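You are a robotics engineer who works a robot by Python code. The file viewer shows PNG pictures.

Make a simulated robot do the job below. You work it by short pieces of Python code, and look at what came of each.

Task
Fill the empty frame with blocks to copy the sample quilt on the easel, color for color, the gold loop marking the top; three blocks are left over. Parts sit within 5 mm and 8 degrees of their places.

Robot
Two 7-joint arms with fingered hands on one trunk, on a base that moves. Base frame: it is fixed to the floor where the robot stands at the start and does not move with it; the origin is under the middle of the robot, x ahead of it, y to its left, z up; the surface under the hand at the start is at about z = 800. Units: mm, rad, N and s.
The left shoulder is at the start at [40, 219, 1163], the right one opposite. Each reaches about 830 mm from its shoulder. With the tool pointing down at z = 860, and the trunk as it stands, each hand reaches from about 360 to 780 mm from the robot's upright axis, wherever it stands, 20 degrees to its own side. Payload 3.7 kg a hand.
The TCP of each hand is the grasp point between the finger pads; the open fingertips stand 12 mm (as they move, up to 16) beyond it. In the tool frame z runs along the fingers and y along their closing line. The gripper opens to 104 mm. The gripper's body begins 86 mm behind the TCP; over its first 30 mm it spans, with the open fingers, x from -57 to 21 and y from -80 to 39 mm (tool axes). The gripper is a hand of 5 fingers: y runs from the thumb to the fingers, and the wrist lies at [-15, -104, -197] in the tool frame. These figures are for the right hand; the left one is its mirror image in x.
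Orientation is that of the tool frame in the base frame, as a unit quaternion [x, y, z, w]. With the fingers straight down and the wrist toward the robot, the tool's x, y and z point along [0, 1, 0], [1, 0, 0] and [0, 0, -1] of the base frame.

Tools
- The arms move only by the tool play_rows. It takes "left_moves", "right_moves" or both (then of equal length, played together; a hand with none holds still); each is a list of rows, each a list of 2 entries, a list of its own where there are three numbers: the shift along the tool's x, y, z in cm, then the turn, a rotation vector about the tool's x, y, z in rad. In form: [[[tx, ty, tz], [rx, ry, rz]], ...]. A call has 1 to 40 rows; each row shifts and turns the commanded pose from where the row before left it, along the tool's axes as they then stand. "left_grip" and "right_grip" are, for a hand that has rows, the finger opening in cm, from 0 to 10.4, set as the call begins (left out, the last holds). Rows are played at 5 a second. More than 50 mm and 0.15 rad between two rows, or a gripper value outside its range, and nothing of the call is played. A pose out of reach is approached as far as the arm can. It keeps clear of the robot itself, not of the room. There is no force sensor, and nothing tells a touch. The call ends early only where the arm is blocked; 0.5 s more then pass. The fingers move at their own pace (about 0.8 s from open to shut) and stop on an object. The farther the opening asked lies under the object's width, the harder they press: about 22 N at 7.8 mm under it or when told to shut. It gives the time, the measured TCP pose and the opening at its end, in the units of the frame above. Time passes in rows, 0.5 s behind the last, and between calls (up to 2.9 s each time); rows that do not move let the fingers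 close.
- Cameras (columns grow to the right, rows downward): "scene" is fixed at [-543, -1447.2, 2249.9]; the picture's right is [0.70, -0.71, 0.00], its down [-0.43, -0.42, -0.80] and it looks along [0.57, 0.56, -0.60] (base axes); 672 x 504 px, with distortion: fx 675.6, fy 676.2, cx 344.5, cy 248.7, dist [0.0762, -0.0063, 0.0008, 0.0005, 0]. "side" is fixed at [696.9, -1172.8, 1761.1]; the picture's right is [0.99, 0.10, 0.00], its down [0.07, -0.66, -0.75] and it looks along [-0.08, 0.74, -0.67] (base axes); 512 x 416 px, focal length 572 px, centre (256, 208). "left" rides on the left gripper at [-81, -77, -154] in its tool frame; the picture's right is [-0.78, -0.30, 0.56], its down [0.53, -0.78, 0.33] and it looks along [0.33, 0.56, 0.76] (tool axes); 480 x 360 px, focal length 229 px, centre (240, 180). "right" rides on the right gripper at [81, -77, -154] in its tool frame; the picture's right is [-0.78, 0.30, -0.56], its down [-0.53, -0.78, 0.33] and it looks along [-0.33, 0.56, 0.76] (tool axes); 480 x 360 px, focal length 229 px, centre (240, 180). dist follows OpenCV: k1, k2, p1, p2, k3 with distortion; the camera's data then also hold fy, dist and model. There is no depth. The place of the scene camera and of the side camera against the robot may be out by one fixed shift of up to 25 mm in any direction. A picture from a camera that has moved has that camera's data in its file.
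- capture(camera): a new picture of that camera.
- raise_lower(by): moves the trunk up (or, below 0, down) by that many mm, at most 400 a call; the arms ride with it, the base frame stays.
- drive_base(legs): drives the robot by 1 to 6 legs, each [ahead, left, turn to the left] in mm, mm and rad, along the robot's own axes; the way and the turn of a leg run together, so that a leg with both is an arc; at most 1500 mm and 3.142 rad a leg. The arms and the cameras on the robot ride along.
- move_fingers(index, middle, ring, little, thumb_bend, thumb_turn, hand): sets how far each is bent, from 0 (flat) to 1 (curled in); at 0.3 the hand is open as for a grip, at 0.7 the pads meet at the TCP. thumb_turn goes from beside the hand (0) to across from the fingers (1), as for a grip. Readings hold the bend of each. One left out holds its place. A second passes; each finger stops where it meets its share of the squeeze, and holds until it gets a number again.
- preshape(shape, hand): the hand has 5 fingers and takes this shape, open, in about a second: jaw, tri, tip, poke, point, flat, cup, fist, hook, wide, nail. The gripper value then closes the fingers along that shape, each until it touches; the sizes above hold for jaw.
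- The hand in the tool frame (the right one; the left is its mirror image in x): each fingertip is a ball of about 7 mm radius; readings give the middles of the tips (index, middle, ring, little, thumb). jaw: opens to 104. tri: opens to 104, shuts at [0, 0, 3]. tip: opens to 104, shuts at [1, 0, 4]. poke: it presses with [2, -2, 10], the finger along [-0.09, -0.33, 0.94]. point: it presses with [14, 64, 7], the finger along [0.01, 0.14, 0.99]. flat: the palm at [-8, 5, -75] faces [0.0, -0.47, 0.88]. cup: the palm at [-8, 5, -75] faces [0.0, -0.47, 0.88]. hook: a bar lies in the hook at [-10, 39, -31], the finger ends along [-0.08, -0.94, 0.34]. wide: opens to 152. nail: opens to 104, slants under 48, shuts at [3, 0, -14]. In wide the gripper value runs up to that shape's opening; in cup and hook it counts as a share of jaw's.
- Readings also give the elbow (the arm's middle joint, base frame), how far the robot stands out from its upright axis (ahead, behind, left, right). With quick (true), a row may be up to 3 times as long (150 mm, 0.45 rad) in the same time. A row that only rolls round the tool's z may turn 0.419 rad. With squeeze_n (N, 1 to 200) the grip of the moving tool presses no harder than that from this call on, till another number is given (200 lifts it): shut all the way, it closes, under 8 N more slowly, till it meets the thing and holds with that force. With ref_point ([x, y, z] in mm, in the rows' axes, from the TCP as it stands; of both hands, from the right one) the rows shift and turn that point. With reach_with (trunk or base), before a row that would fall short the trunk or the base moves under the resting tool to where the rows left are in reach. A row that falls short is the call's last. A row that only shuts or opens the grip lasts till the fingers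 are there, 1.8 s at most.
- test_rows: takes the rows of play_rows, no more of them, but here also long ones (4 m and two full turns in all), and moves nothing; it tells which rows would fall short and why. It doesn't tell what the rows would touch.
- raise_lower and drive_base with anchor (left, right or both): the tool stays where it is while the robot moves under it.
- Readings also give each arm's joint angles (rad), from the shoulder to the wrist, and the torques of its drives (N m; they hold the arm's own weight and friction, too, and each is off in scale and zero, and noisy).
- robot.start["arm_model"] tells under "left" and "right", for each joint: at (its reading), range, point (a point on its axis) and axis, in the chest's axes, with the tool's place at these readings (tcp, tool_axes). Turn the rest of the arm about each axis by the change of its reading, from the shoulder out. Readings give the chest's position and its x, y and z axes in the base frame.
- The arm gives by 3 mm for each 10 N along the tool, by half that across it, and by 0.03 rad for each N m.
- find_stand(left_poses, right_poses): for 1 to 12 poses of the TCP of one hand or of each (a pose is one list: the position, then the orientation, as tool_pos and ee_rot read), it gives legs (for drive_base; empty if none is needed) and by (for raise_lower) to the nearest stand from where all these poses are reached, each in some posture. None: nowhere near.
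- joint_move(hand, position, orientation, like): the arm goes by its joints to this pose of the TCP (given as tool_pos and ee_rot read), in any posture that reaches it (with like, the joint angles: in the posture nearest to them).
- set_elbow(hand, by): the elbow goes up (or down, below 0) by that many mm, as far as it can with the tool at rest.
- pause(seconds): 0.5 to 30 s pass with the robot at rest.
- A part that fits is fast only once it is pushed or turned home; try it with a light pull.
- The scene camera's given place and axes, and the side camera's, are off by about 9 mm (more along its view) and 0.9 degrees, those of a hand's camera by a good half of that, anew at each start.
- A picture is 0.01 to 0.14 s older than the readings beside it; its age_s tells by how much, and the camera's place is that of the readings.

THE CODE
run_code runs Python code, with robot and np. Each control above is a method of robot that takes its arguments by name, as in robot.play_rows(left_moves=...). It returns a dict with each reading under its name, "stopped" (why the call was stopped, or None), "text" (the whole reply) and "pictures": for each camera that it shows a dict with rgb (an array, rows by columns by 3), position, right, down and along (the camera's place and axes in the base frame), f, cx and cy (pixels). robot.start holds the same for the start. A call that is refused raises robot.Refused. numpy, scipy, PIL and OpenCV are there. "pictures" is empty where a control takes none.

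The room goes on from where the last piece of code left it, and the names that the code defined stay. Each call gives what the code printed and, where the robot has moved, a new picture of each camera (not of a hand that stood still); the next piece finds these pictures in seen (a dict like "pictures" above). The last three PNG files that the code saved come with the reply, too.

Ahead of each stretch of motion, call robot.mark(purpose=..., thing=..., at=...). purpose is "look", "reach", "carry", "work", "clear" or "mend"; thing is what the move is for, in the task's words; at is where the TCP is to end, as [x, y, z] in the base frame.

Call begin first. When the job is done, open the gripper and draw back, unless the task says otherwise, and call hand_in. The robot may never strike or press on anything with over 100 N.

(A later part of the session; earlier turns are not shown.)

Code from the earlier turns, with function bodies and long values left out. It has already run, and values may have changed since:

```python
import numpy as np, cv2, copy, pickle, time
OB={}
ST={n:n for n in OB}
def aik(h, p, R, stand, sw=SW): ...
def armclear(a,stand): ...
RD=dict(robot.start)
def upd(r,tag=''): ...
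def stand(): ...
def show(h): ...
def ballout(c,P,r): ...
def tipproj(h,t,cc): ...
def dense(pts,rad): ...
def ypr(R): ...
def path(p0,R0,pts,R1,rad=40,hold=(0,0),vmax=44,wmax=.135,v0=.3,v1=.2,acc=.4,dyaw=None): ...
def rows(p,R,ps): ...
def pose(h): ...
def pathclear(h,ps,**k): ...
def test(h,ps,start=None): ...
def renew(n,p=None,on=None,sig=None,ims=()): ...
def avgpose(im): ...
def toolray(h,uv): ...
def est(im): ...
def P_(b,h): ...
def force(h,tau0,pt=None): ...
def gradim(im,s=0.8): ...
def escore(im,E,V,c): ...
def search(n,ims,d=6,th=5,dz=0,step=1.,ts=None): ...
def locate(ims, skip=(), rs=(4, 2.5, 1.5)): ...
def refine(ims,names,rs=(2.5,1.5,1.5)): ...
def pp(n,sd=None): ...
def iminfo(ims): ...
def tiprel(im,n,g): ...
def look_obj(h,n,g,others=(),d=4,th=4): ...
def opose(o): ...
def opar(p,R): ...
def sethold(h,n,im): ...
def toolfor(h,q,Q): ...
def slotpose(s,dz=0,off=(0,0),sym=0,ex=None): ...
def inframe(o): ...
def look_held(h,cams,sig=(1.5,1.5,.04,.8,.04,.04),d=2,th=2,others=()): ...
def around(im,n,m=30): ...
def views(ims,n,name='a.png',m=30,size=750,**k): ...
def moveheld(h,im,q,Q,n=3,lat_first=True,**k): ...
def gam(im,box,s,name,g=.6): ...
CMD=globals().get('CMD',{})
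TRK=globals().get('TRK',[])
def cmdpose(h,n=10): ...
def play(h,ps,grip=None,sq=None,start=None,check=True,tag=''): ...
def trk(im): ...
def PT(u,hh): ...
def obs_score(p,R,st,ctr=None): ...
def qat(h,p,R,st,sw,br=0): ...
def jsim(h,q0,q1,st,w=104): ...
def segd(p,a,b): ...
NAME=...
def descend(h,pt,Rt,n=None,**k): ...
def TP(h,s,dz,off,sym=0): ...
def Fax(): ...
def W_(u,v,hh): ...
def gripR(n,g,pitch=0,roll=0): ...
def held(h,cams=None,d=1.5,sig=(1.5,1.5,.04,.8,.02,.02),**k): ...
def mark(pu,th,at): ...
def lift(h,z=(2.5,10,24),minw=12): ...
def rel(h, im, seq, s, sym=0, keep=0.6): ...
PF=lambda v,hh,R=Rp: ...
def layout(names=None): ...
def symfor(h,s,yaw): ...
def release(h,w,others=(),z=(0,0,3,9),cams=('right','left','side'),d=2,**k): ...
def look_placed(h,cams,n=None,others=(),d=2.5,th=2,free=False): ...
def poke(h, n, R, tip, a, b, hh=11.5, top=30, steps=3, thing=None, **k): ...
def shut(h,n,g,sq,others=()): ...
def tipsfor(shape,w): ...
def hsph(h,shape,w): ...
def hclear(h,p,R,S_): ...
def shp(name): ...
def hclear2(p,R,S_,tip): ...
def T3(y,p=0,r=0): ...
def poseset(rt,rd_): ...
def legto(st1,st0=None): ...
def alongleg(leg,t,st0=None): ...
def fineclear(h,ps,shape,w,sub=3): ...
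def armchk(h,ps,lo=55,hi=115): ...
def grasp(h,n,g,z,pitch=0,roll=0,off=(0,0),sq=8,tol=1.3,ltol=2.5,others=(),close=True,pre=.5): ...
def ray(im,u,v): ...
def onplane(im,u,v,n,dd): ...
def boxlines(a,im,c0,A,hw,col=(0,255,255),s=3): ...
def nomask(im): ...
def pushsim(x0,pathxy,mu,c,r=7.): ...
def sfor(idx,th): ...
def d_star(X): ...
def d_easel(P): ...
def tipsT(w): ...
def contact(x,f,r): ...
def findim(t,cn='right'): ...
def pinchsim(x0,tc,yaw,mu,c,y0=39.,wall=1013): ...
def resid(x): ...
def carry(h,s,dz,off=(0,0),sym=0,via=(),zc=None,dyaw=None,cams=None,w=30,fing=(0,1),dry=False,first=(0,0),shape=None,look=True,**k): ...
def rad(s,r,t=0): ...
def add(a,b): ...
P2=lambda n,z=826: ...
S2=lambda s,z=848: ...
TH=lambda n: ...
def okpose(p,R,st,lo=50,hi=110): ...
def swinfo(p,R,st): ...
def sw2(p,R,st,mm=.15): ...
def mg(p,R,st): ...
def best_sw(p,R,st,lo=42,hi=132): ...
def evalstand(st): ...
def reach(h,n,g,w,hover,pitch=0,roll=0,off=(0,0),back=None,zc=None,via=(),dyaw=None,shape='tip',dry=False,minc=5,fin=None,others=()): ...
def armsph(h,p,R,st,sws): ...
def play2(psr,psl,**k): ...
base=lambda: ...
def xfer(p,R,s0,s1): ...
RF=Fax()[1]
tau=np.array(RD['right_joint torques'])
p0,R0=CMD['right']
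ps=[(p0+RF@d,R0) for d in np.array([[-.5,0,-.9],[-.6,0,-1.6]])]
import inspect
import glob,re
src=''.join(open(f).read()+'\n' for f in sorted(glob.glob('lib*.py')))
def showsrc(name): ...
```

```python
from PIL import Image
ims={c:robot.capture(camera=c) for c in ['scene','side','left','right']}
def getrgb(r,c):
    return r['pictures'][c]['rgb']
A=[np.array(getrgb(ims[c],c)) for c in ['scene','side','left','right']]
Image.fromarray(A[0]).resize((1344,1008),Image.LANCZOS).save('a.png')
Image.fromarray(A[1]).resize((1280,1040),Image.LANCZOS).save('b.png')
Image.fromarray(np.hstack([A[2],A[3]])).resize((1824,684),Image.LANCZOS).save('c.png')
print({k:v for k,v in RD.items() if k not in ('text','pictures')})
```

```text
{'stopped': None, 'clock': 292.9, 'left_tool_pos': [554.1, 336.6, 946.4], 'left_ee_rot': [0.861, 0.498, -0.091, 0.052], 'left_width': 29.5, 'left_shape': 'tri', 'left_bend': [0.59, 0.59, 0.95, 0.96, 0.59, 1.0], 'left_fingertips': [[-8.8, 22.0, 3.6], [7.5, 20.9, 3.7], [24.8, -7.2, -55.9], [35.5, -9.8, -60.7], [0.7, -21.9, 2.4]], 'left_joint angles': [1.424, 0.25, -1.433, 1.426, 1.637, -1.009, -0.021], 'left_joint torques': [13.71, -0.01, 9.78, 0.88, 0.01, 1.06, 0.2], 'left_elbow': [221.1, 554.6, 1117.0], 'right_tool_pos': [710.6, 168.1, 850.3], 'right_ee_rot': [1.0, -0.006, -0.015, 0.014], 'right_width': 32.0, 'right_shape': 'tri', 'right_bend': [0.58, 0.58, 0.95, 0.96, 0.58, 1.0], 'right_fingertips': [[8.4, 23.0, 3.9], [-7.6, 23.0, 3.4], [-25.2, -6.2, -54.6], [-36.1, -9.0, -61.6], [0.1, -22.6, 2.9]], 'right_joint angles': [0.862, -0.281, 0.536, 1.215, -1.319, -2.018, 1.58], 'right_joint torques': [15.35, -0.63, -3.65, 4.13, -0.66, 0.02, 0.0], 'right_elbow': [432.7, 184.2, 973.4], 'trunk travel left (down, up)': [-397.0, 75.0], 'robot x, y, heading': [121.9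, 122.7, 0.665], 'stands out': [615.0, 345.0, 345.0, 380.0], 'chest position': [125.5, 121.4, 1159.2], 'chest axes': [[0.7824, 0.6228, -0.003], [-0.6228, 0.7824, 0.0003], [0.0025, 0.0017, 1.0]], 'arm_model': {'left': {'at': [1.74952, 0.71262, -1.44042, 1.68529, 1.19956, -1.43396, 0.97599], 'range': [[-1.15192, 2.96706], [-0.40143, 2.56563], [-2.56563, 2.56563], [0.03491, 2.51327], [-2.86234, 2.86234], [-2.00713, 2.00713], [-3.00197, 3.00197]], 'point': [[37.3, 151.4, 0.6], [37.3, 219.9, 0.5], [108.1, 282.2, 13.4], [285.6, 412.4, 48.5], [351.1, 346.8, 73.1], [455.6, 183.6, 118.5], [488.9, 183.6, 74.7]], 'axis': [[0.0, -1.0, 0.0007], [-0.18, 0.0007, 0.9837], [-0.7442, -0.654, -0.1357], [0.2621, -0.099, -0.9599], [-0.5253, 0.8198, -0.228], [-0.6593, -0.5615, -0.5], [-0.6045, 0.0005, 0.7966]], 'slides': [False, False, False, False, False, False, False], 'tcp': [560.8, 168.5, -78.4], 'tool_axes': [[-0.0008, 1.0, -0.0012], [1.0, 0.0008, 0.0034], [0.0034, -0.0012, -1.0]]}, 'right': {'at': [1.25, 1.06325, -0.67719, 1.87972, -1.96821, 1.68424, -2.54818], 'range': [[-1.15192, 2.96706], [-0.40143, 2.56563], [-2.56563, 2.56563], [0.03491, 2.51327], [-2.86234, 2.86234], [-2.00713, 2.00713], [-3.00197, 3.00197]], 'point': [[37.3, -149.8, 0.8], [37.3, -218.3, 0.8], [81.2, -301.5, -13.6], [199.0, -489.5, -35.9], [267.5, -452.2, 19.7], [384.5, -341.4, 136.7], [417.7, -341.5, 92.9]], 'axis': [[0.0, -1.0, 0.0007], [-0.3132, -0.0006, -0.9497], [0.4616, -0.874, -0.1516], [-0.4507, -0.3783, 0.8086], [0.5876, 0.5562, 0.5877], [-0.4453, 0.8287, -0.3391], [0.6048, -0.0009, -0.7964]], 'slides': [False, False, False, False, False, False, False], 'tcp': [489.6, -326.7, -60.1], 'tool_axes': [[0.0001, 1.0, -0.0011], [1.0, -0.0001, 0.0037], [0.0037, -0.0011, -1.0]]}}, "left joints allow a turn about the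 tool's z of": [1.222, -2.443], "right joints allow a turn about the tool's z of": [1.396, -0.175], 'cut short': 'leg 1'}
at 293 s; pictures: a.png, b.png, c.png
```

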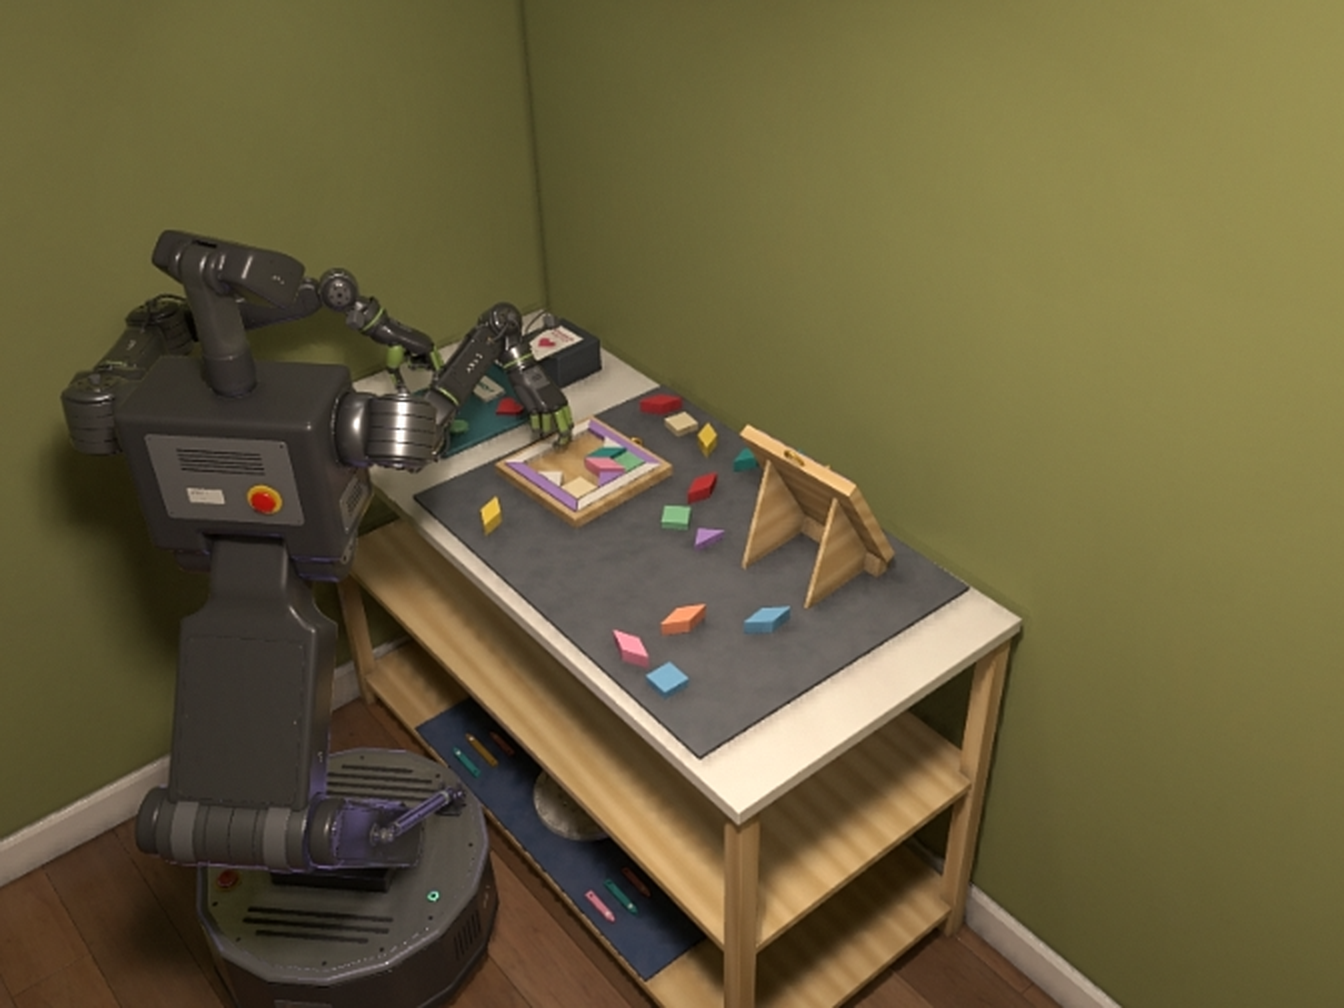

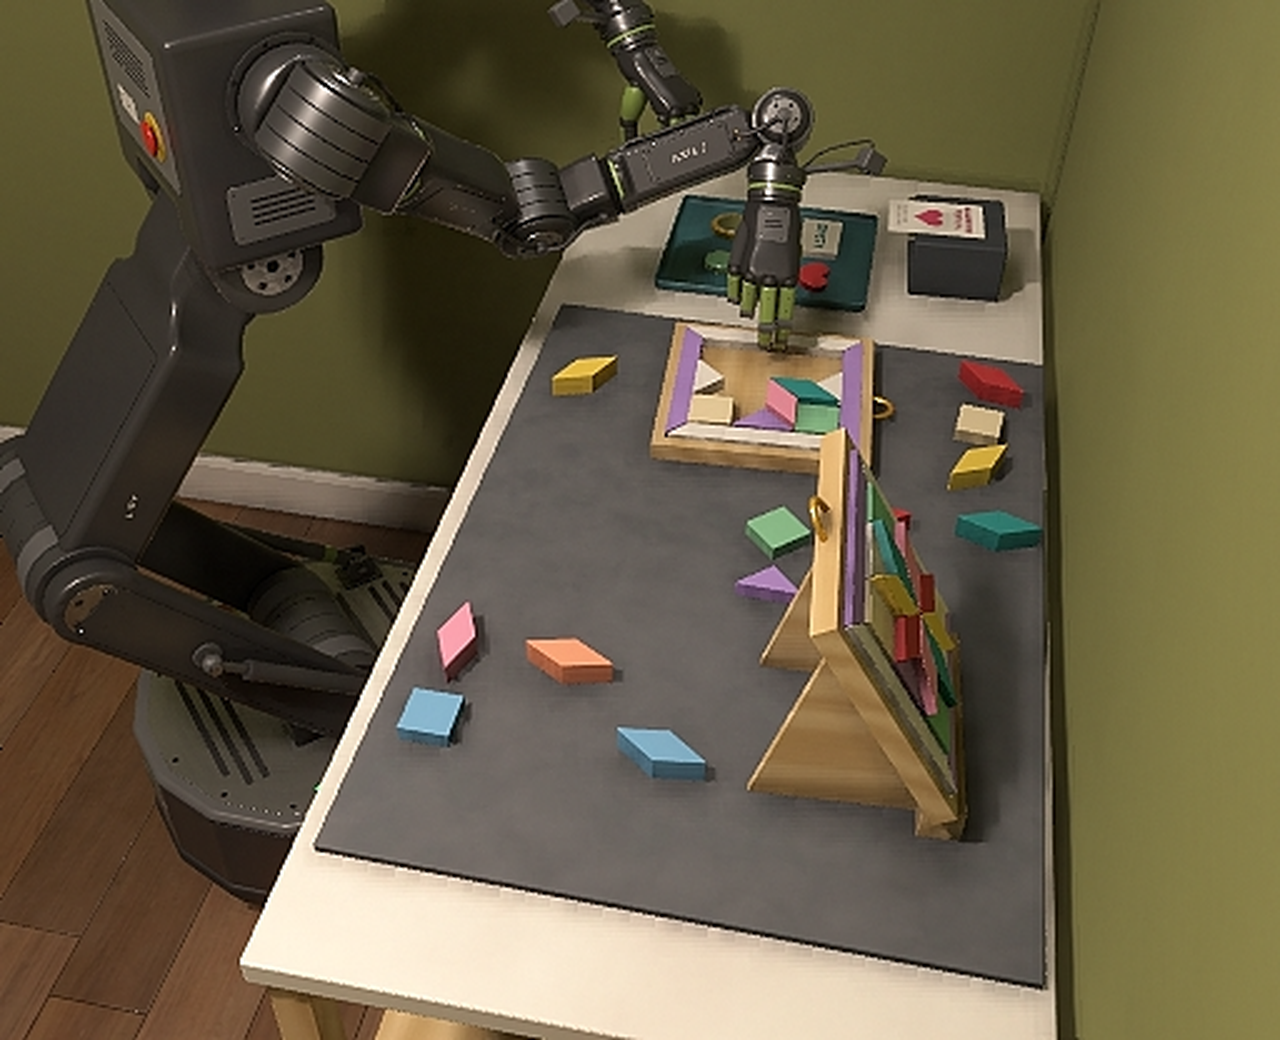

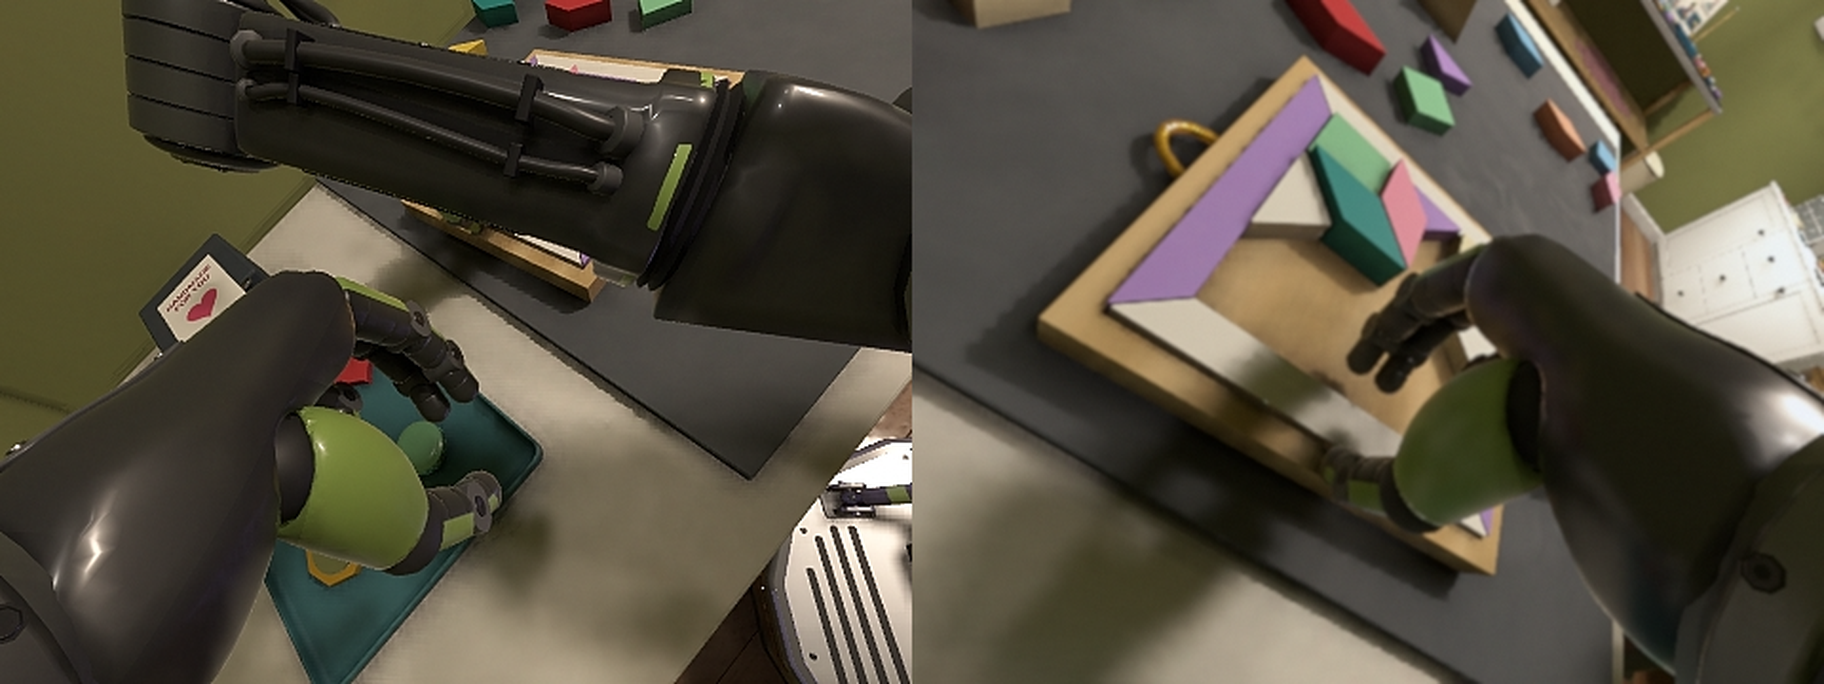

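```python
h='right'
ft=np.array(RD['right_fingertips']); tip_=ft[:2].mean(0)
R_=T3(-91.7,-12,2)
print([(R_@f).round(1) for f in ft[[0,1,4]]], CMD[h][0], TRK[-1][3])
poke(h,'Bw2',R_,tip_,(1,66),(1,74.8),hh=10,top=22)
new=look_placed(h,('right','side'),n='Bw2',d=1.5,th=1.2); trk(new[0]); views(new,'Bw2','v1.png',size=800)
```

```text
[array([  7.4, -21.9,  -8.9]), array([ -8.5, -21.5,  -7.8]), array([ 0.8, 22.7,  1.9])] [712.39 168.11 850.82] [-1.98 -0.13 -1.93]
right t 295.2 tcp [713.1 178.1 843.1] yaw -92.2 z-axis [-0.026, 0.209, -0.977] w 32.9 q [ 0.85 -0.28  0.6   1.34 -1.14 -2.01  1.56] elbow [430.4, 183.8, 970.6] sw -36 chest [125.4, 120.8, 1158.7]
  force [-0.88 -2.84  0.94]
[('right', [0.33, 517.0], [-1.0, 0.2, -1.2, 0.0, -0.3, -0.0]), ('side', [0.17, 433.0], [0.0, 0.0, 0.0, 0.0, 0.0, 0.0])]
Bw2 xy 713.75 173.23 th 178.14 z 0.00 tilt 0.00 0.00  sd [0.53, 0.32, 0.36, 0.0, 0.0, 0.0]
Bw2 [[-99.4, 101.9], [-77.8, 80.1], [79.2, 79.8], [101.0, 101.4]]
  est [712.08 178.3  841.9 ] [-91.6  -12.04   2.  ] track err [-1.97 -0.67 -0.95] [ 0.04 -0.    0.1 ]
at 295 s; pictures: scene, right, side, v1.png
```

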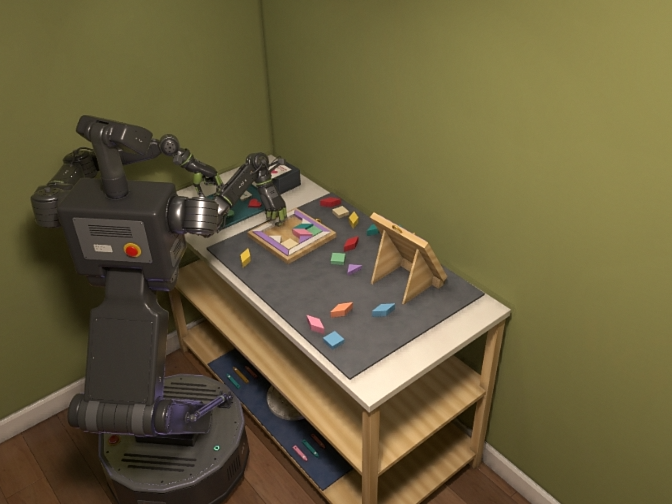

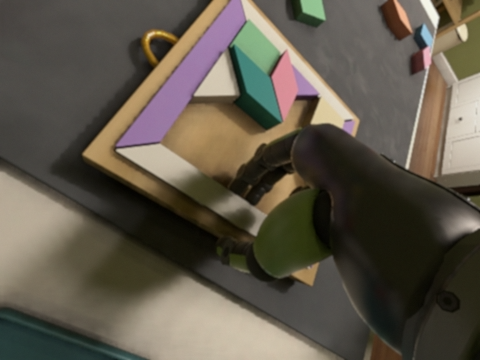

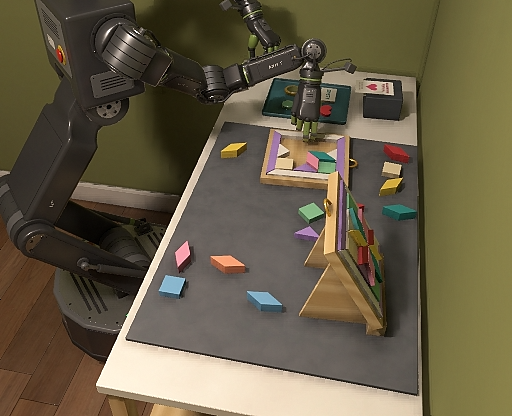

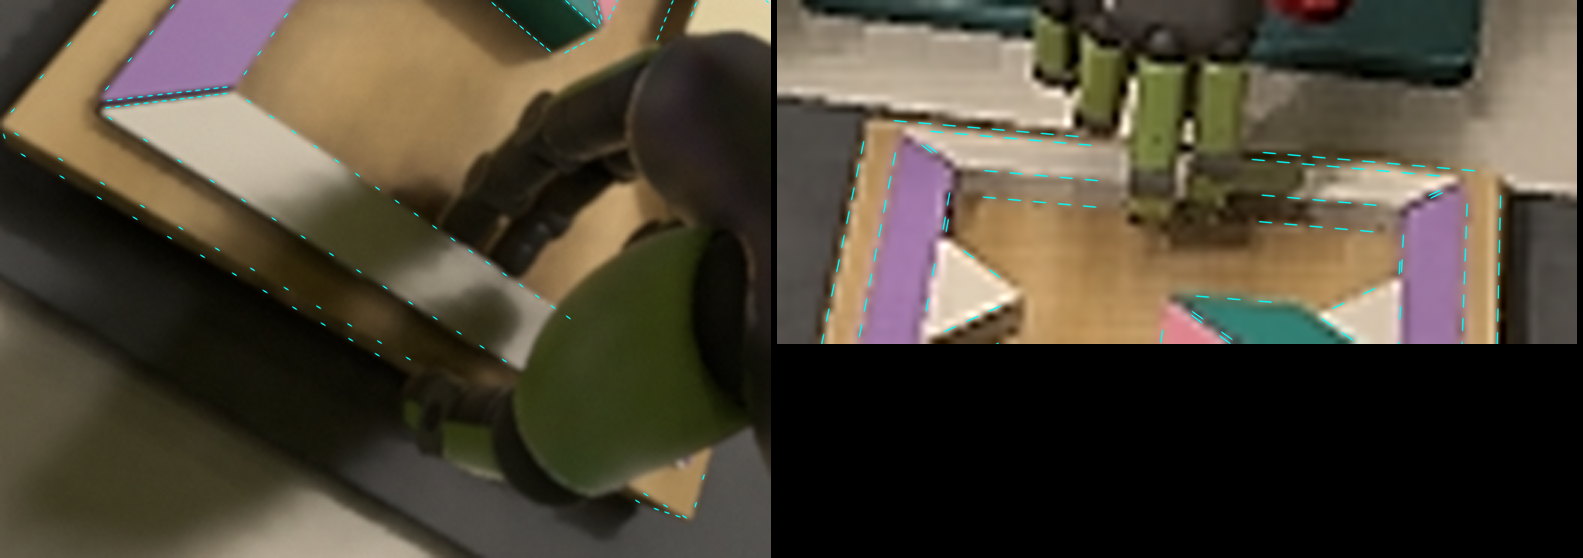

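```python
for n in ['Sc2','Sg2','Tp2','Dr1','Dr2','Dy1','Dy2','Dt2','Dp1']: print(n,(OB[ST[n]]['p'][:3]*[1,1,57.296]).round(1))
ps=reach(h,'Sc2',180,60,36,back=(0,-3,2),zc=885,shape='tri',dry=True)
for p,R in ps: print(p.round(1),np.degrees(ypr(R)).round(1))
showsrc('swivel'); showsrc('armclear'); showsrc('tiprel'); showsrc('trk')
print(robot.test_rows(right_moves=rows(*CMD[h],ps))['text'])
```

```text
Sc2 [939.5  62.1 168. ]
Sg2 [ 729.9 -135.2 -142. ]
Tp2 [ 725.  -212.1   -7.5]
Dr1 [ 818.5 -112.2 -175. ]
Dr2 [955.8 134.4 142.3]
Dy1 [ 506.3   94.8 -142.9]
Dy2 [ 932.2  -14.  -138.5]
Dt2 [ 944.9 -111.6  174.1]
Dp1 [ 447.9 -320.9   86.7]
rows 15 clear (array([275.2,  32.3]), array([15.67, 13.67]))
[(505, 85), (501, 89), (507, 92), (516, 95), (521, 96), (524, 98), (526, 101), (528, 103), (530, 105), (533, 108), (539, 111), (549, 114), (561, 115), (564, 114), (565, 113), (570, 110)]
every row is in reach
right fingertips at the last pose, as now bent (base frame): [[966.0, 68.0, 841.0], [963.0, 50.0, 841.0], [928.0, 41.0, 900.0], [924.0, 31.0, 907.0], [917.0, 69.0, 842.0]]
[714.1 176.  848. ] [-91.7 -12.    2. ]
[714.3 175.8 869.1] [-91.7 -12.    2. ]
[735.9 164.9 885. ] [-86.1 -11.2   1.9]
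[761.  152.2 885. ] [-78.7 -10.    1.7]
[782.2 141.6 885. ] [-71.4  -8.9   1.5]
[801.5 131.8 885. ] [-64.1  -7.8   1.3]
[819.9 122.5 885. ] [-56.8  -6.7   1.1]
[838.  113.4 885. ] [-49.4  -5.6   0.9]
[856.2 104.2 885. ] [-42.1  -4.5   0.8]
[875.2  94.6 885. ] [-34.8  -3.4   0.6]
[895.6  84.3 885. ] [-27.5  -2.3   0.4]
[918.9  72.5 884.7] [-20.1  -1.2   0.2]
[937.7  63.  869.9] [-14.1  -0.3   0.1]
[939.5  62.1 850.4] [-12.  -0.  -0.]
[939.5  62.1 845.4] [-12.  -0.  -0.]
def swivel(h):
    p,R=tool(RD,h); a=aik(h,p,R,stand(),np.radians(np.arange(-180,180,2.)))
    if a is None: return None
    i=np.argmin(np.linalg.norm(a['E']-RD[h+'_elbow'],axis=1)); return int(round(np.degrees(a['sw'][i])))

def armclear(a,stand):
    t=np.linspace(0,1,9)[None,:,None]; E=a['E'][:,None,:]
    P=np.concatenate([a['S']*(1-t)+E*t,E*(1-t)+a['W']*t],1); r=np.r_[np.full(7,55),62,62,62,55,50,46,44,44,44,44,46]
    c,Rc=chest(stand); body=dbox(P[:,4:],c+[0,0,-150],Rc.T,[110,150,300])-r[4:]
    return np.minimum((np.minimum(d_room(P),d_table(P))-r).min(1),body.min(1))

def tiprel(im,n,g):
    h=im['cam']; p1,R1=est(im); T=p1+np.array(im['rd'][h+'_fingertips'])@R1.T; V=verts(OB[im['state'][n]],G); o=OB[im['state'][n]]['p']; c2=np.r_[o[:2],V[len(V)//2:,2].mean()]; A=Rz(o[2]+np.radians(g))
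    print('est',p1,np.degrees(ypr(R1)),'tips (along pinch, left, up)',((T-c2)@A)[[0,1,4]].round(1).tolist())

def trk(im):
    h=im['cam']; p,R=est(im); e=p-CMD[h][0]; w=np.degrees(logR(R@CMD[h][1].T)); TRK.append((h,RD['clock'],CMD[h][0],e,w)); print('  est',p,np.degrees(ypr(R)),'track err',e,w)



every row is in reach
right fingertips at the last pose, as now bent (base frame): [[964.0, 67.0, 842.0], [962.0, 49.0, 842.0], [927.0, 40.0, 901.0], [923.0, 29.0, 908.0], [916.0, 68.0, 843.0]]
at 295 s; pictures: scene, side
```

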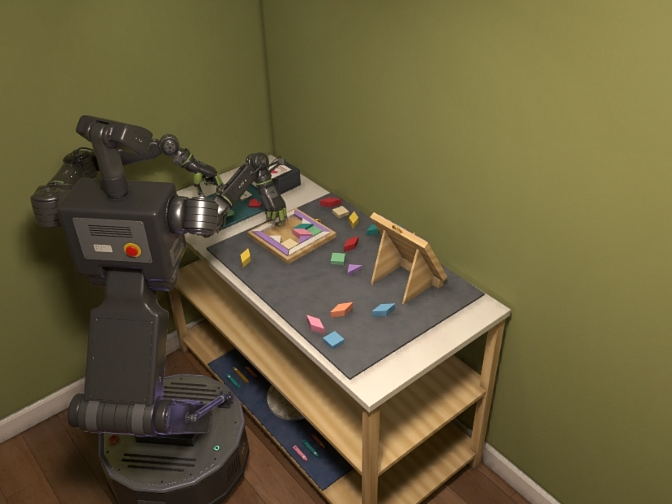

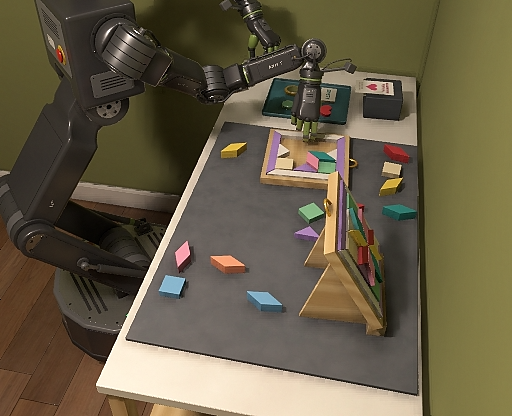

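```python
for p,R in ps[::2]:
    a=aik(h,p,R,stand(),np.radians(np.arange(-40,61,10.))); print(armclear(a,stand()).round(), a['E'][:,2].min().round())
im=reach(h,'Sc2',180,60,36,back=(0,-3,2),zc=885,shape='tri',others=('Dy2','Dr2')); views([im],'Sc2','v1.png',m=70,size=900)
```

```text
[  2.   6.  13.  23.  35.  44.  52.  64.  81.  96. 105.] 940.0
[ 11.  16.  22.  32.  43.  55.  67.  80.  91. 101. 109.] 959.0
[ 22.  26.  32.  41.  51.  62.  73.  85.  95. 104. 112.] 968.0
[ 29.  33.  39.  47.  57.  67.  78.  89.  99. 108. 116.] 970.0
[ 36.  40.  46.  54.  63.  74.  83.  94. 104. 113. 120.] 972.0
[ 47.  51.  57.  64.  72.  82.  89. 100. 110. 118. 125.] 979.0
[ 63.  67.  71.  77.  84.  91.  99. 107. 114. 121. 126.] 992.0
[ 63.  66.  71.  76.  83.  89.  94. 102. 112. 119. 125.] 985.0
rows 15 clear (array([275.2,  32.3]), array([15.67, 13.67]))
[(505, 85), (501, 89), (507, 92), (516, 95), (521, 96), (524, 98), (526, 101), (528, 103), (530, 105), (533, 108), (539, 111), (549, 114), (561, 115), (564, 114), (565, 113), (570, 110)]
right t 299.3 tcp [939.1  61.7 845.1] yaw -12.2 z-axis [-0.005, 0.003, -1.0] w 61.2 q [ 0.87  0.34  0.42  0.94 -0.33 -1.24  0.33] elbow [547.0, 32.8, 983.0] sw -8 chest [123.8, 120.2, 1159.8]
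[[8.7, 37.6, 3.5], [-9.2, 38.4, 3.2], [-25.2, -6.2, -54.6], [-36.1, -9.0, -61.6], [0.6, -38.3, 3.4]]
[('right', [0.18, 186.0], [0.6, 0.1, -0.9, 0.0, -0.0, 0.2])]
Sc2 xy 937.67 62.11 th 167.70 z 0.00 tilt 0.00 -0.00  sd [0.73, 0.73, 0.74, 0.0, 0.0, 0.0]
Dy2 xy 932.54 -15.63 th -141.59 z 0.00 tilt -0.00 -0.00  sd [1.53, 1.89, 3.18, 0.0, 0.0, 0.0]
Dr2 xy 954.10 134.78 th 141.17 z -0.00 tilt 0.00 -0.00  sd [0.79, 0.86, 0.37, 0.0, 0.0, 0.0]
est [939.68  61.76 844.24] [-12.06  -0.37  -0.06] tips (along pinch, left, up) [[39.6, 9.0, 31.1], [40.5, -8.9, 31.4], [-36.3, 0.5, 31.7]]
  moved [-1.88  0.01 -0.28]
  est [939.68  61.76 844.24] [-12.06  -0.37  -0.06] track err [ 0.14 -0.34 -1.12] [ 0.14  0.35 -0.03]
at 299 s; pictures: scene, right, side, v1.png
```

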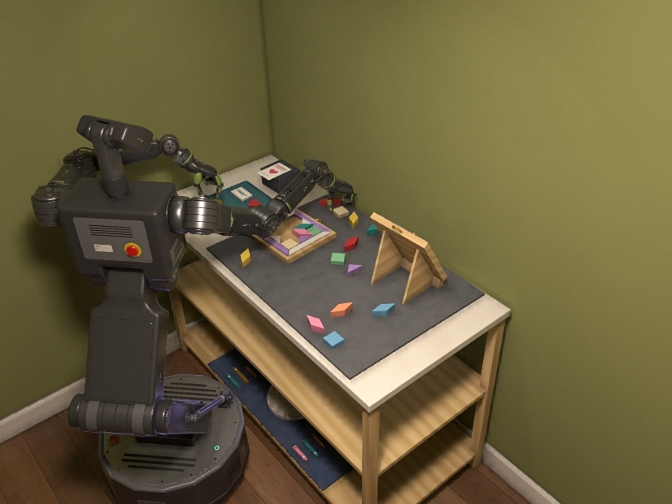

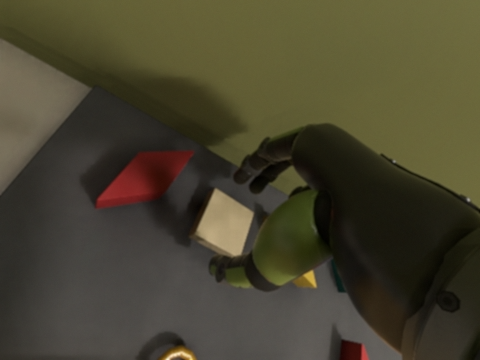

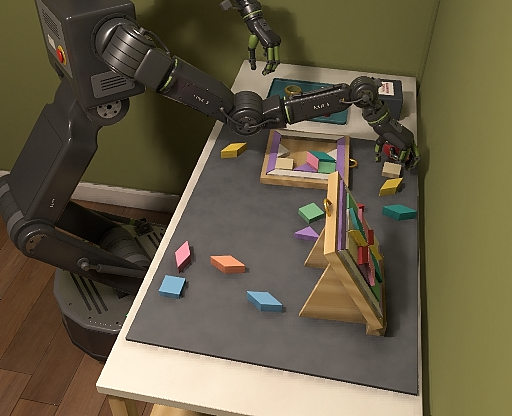

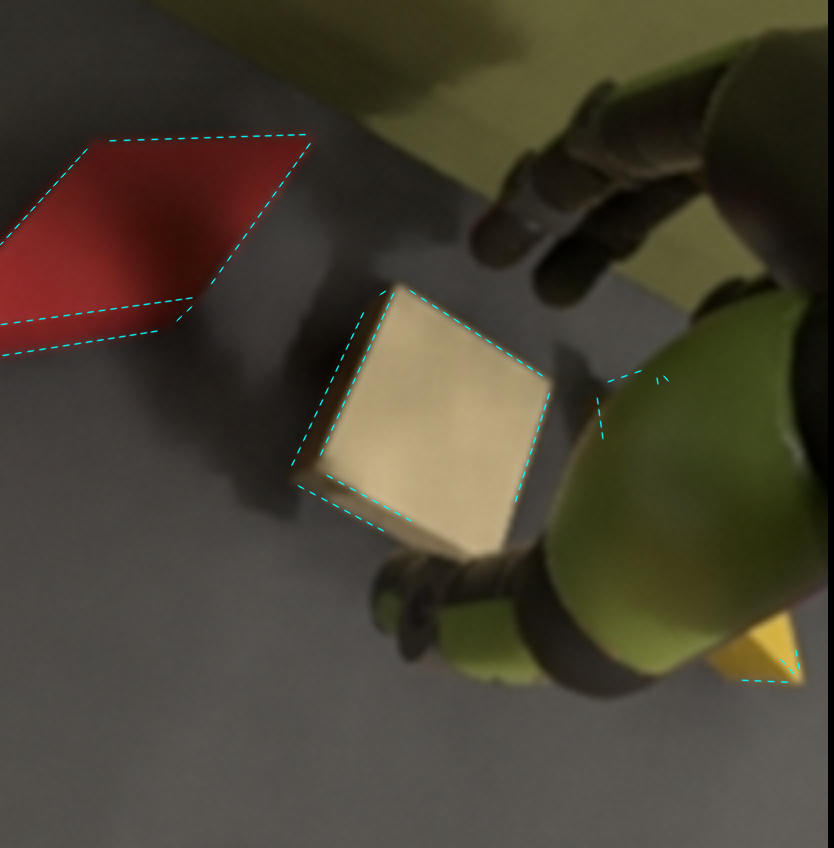

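```python
im=grasp(h,'Sc2',180,15,sq=6); views([im],'Sc2','v1.png',m=50,size=800)
```

```text
[('right', [0.18, 179.0], [-0.4, -0.5, -0.6, 0.1, -0.1, 0.5])]
Sc2 xy 937.47 62.33 th 167.80 z 0.00 tilt 0.00 -0.00  sd [0.3, 0.32, 0.67, 0.0, 0.0, 0.0]
est [936.48  62.17 825.6 ] [-12.11  -0.28  -0.05] tips (along pinch, left, up) [[36.6, 8.4, 12.6], [37.5, -9.5, 12.8], [-39.2, 0.2, 13.0]]
  est [936.48  62.17 825.6 ] [-12.11  -0.28  -0.05] track err [-1.12 -0.1   0.68] [0.11 0.26 0.2 ]
  force [-0.69  0.25  1.34]
right t 302.1 tcp [936.7  62.9 826. ] yaw -12.2 z-axis [-0.005, 0.003, -1.0] w 40.4 q [ 0.85  0.33  0.43  0.92 -0.32 -1.2   0.35] elbow [541.5, 29.5, 979.0] sw -6 chest [123.8, 120.2, 1159.8]
[[8.8, 27.1, 3.4], [-9.1, 27.2, 4.1], [-24.9, -7.7, -59.6], [-35.8, -8.5, -66.4], [0.8, -29.0, 2.8]]
[('right', [0.22, 174.0], [-0.4, -0.5, -0.5, -0.1, -0.1, 0.7])]
Sc2 xy 933.65 63.18 th 167.50 z 0.00 tilt 0.00 -0.00  sd [0.32, 0.32, 0.69, 0.0, 0.0, 0.0]
est [936.27  62.43 825.53] [-12.07  -0.29  -0.04] tips (along pinch, left, up) [[29.7, 8.8, 12.6], [30.0, -9.1, 11.9], [-26.3, 0.4, 13.5]]
  in hand [ 0.17 -2.64 16.18]
at 302 s; pictures: scene, right, side, v1.png
```

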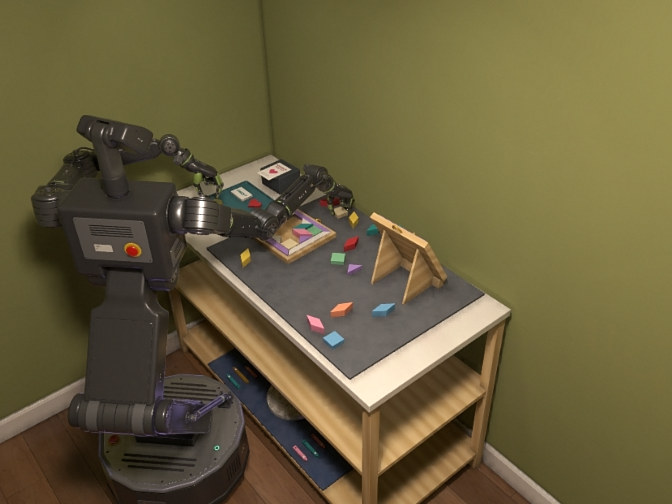

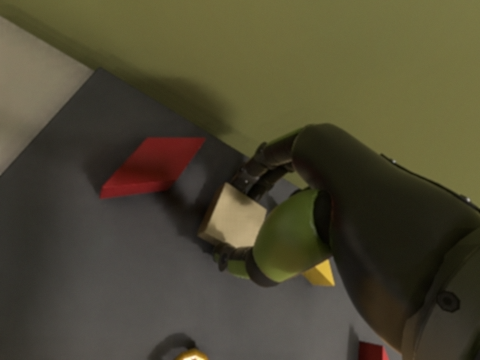

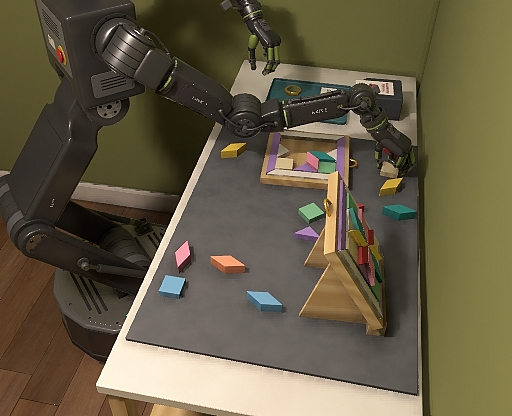

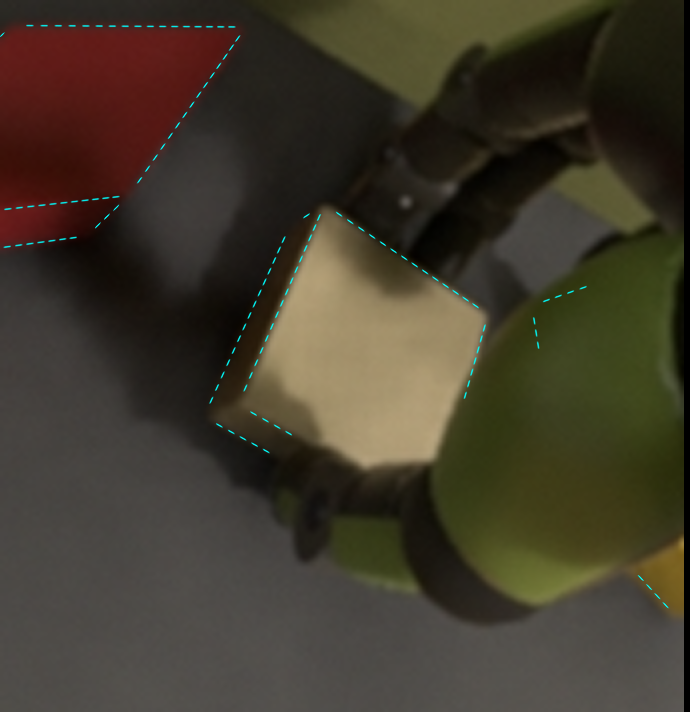

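```python
lift(h,minw=35)
sy=symfor(h,'Stl',-1.7); print(sy)
new=carry(h,'Stl',22,off=(-2.5,-1.2),sym=sy,zc=872)
```

```text
width 40.2 [[9.3, 26.2, 4.7], [-9.0, 25.6, 3.6]] [0.8, -29.0, 2.8]
180
rows 9 clear (array([278.3,  38.5]), array([0., 0.])) 67 to [768.49 135.78 862.65] [-1.3  -0.29 -0.04]
[(564, 114), (555, 115), (532, 104), (502, 87), (472, 72), (444, 61), (425, 54), (417, 49), (418, 47)]
right t 305.3 tcp [765.9 136.1 862.9] yaw -1.5 z-axis [-0.01, 0.002, -1.0] w 40.1 q [ 0.45  0.21  0.19  1.8  -0.17 -1.7   0.39] elbow [451.8, 14.1, 888.6] sw 6 chest [123.1, 121.1, 1159.5]
[[9.3, 26.2, 4.7], [-9.0, 25.6, 3.6], [-24.5, -2.8, -66.5], [-36.9, -4.8, -70.7], [0.8, -29.0, 2.8]]
[('right', [0.29, 287.0], [-0.1, -1.0, -0.3, -0.0, 1.1, -1.1]), ('left', [0.21, 524.0], [-0.3, 0.2, 0.3, -1.0, 0.5, -0.3]), ('side', [0.19, 404.0], [0.0, 0.0, 0.0, 0.0, 0.0, 0.0])]
Sc2 xy 764.77 135.83 th 178.68 z 847.50 tilt 0.83 0.39  sd [0.44, 0.36, 0.76, 0.47, 0.73, 0.8]
  vs predicted [ 1.77  0.41  0.46  1.02  0.83 -0.01]
  est [765.83 135.13 862.6 ] [-1.36 -0.69 -0.03] track err [-2.66 -0.65 -0.05] [-0.    0.4  -0.06]
  in hand [ 0.67 -0.89 15.11]
  bottom [[30.2, 32.0, 22.9], [75.9, 32.3, 22.5], [75.6, 77.9, 23.2], [29.9, 77.6, 23.5]]
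at 305 s; pictures: scene, right, side, v1.png
```

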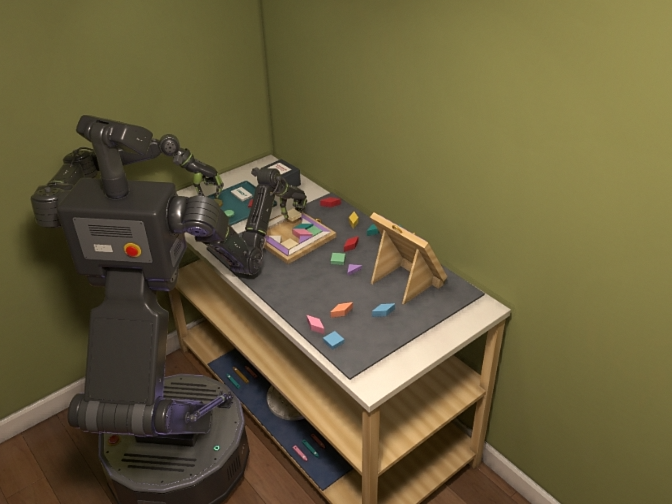

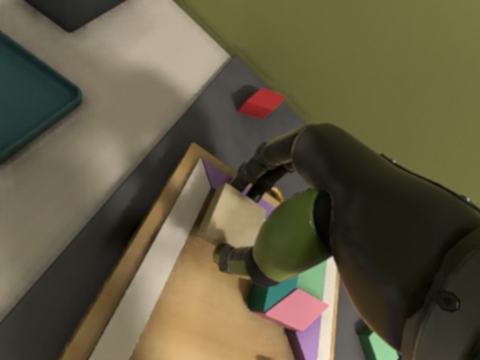

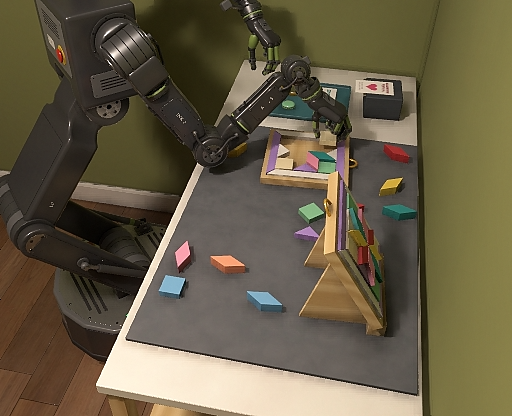

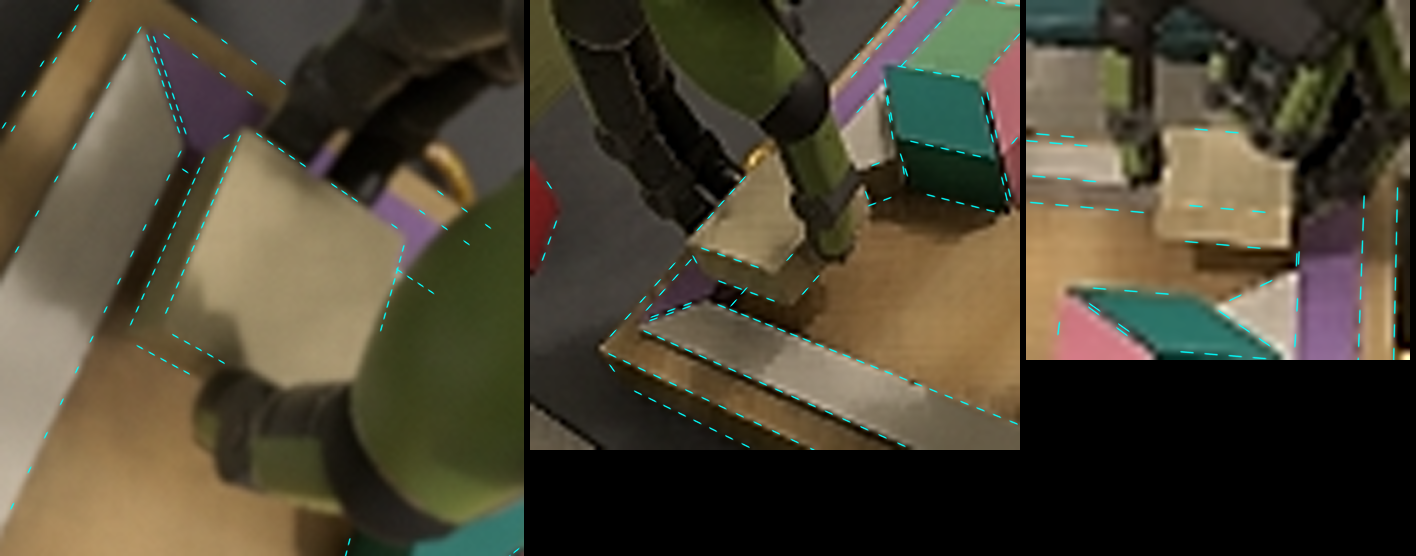

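```python
p,R=CMD[h]; a=aik(h,p,R,stand(),np.radians(np.arange(-10,131,10.)))
print(np.c_[np.degrees(a['sw']),a['E'],armclear(a,stand()),np.where(a['q'][0][:,5]<0,a['m'][0],a['m'][1])].round(2))
mark('carry',NAME['Sc'],TP(h,'Stl',4,(0,0),sy)[0])
r=upd(robot.set_elbow(hand='right',by=140)); print(r['text'][:300]); show(h); print(CMD[h][0])
```

```text
[[ -10.    429.03   70.52  893.39   -4.61    0.39]
 [   0.    442.6    34.36  890.11   -7.89    0.35]
 [  10.    457.66   -1.21  893.39   -4.61    0.33]
 [  20.    473.77  -35.09  903.13    5.13    0.32]
 [  30.    490.43  -66.27  919.04   21.04    0.33]
 [  40.    507.13  -93.79  940.63   42.63    0.35]
 [  50.    523.38 -116.82  967.24   69.24    0.4 ]
 [  60.    538.67 -134.66  998.08  100.08    0.45]
 [  70.    552.54 -146.76 1032.19  134.19    0.52]
 [  80.    564.57 -152.76 1068.54  148.11    0.6 ]
 [  90.    574.39 -152.48 1106.04  151.04    0.69]
 [ 100.    581.71 -145.92 1143.54  150.82    0.77]
 [ 110.    586.31 -133.28 1179.89  147.53    0.43]
 [ 120.    588.03 -114.95 1214.01  141.37    0.15]
 [ 130.    586.84  -91.49 1244.84  132.62    0.07]]
clock: 307.3
left_tool_pos: [553.9, 336.5, 945.2]
left_ee_rot: [0.861, 0.498, -0.091, 0.052]
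left_width: 29.5
left_shape: tri
left_bend: [0.59, 0.59, 0.95, 0.96, 0.59, 1.0]
left_fingertips: [[-8.8, 22.0, 3.6], [7.5, 20.9, 3.7], [24.8, -7.2, -55.9], [35.5, -9.8, -60.7], [0.7, -21.9, 2.4]]
left_joint 
right t 307.3 tcp [765.9 137.1 862.5] yaw -1.5 z-axis [-0.011, 0.0, -1.0] w 40.1 q [ 0.69  0.98 -0.71  1.79  0.54 -1.52  1.24] elbow [546.4, -146.0, 1026.6] sw 68 chest [123.5, 121.1, 1161.2]
[768.49 135.78 862.65]
at 307 s; pictures: scene, side
```

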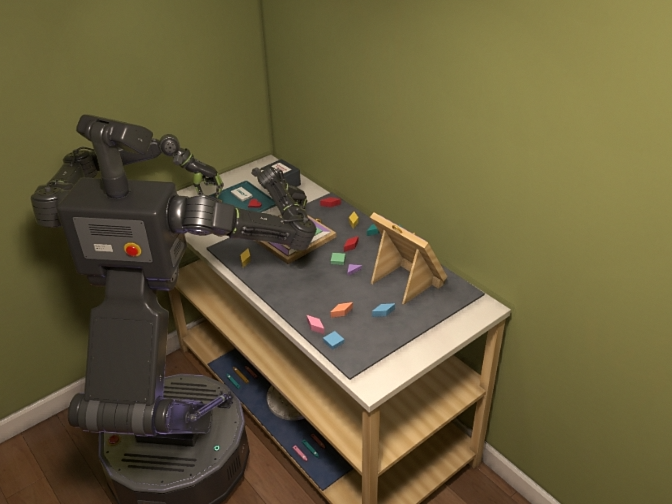

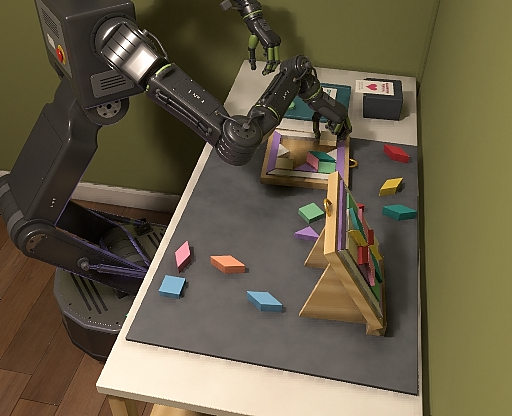

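```python
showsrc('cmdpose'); c0=CMD[h]; x=cmdpose(h); print(x, CMD[h][0], c0[0])
new=held(h,d=1.5); layout()
```

```text
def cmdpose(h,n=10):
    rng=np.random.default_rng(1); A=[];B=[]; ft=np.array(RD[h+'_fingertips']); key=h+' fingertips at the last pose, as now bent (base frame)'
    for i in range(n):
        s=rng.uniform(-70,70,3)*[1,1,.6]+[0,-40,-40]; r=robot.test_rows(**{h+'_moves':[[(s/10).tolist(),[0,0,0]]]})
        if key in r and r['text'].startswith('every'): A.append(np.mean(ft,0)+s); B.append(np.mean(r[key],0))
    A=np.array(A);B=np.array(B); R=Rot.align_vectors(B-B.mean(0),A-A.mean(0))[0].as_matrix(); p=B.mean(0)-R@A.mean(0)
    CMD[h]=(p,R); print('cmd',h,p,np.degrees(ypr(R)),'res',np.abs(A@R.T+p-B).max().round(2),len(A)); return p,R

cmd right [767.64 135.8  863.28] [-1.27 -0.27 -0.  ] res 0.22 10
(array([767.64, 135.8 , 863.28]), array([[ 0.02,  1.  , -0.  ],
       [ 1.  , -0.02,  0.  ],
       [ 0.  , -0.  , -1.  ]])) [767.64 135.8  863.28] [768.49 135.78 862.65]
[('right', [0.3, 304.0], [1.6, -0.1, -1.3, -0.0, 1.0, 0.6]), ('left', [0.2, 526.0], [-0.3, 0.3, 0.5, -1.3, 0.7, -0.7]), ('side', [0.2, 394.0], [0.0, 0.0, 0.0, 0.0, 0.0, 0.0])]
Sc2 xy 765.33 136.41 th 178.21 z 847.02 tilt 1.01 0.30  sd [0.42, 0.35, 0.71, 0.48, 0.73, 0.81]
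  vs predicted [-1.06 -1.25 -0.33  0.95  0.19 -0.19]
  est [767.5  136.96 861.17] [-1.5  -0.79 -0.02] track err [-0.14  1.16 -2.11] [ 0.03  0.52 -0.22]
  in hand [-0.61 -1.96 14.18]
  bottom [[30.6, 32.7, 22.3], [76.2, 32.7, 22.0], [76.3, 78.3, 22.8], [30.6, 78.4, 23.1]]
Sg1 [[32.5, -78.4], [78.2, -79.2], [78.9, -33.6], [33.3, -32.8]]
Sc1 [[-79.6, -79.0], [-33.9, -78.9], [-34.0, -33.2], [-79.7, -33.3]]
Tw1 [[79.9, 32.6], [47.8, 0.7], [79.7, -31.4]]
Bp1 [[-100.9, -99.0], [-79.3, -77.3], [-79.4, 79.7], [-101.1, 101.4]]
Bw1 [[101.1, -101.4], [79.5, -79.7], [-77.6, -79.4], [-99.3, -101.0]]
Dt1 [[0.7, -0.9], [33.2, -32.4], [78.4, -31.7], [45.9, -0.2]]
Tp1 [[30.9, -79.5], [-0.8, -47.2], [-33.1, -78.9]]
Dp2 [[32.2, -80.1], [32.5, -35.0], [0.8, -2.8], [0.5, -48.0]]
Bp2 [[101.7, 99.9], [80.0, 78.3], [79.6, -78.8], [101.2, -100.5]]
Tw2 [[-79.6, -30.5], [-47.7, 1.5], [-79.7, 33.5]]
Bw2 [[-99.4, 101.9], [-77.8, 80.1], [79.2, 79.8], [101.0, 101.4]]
at 307 s; pictures: scene, side, v1.png
```

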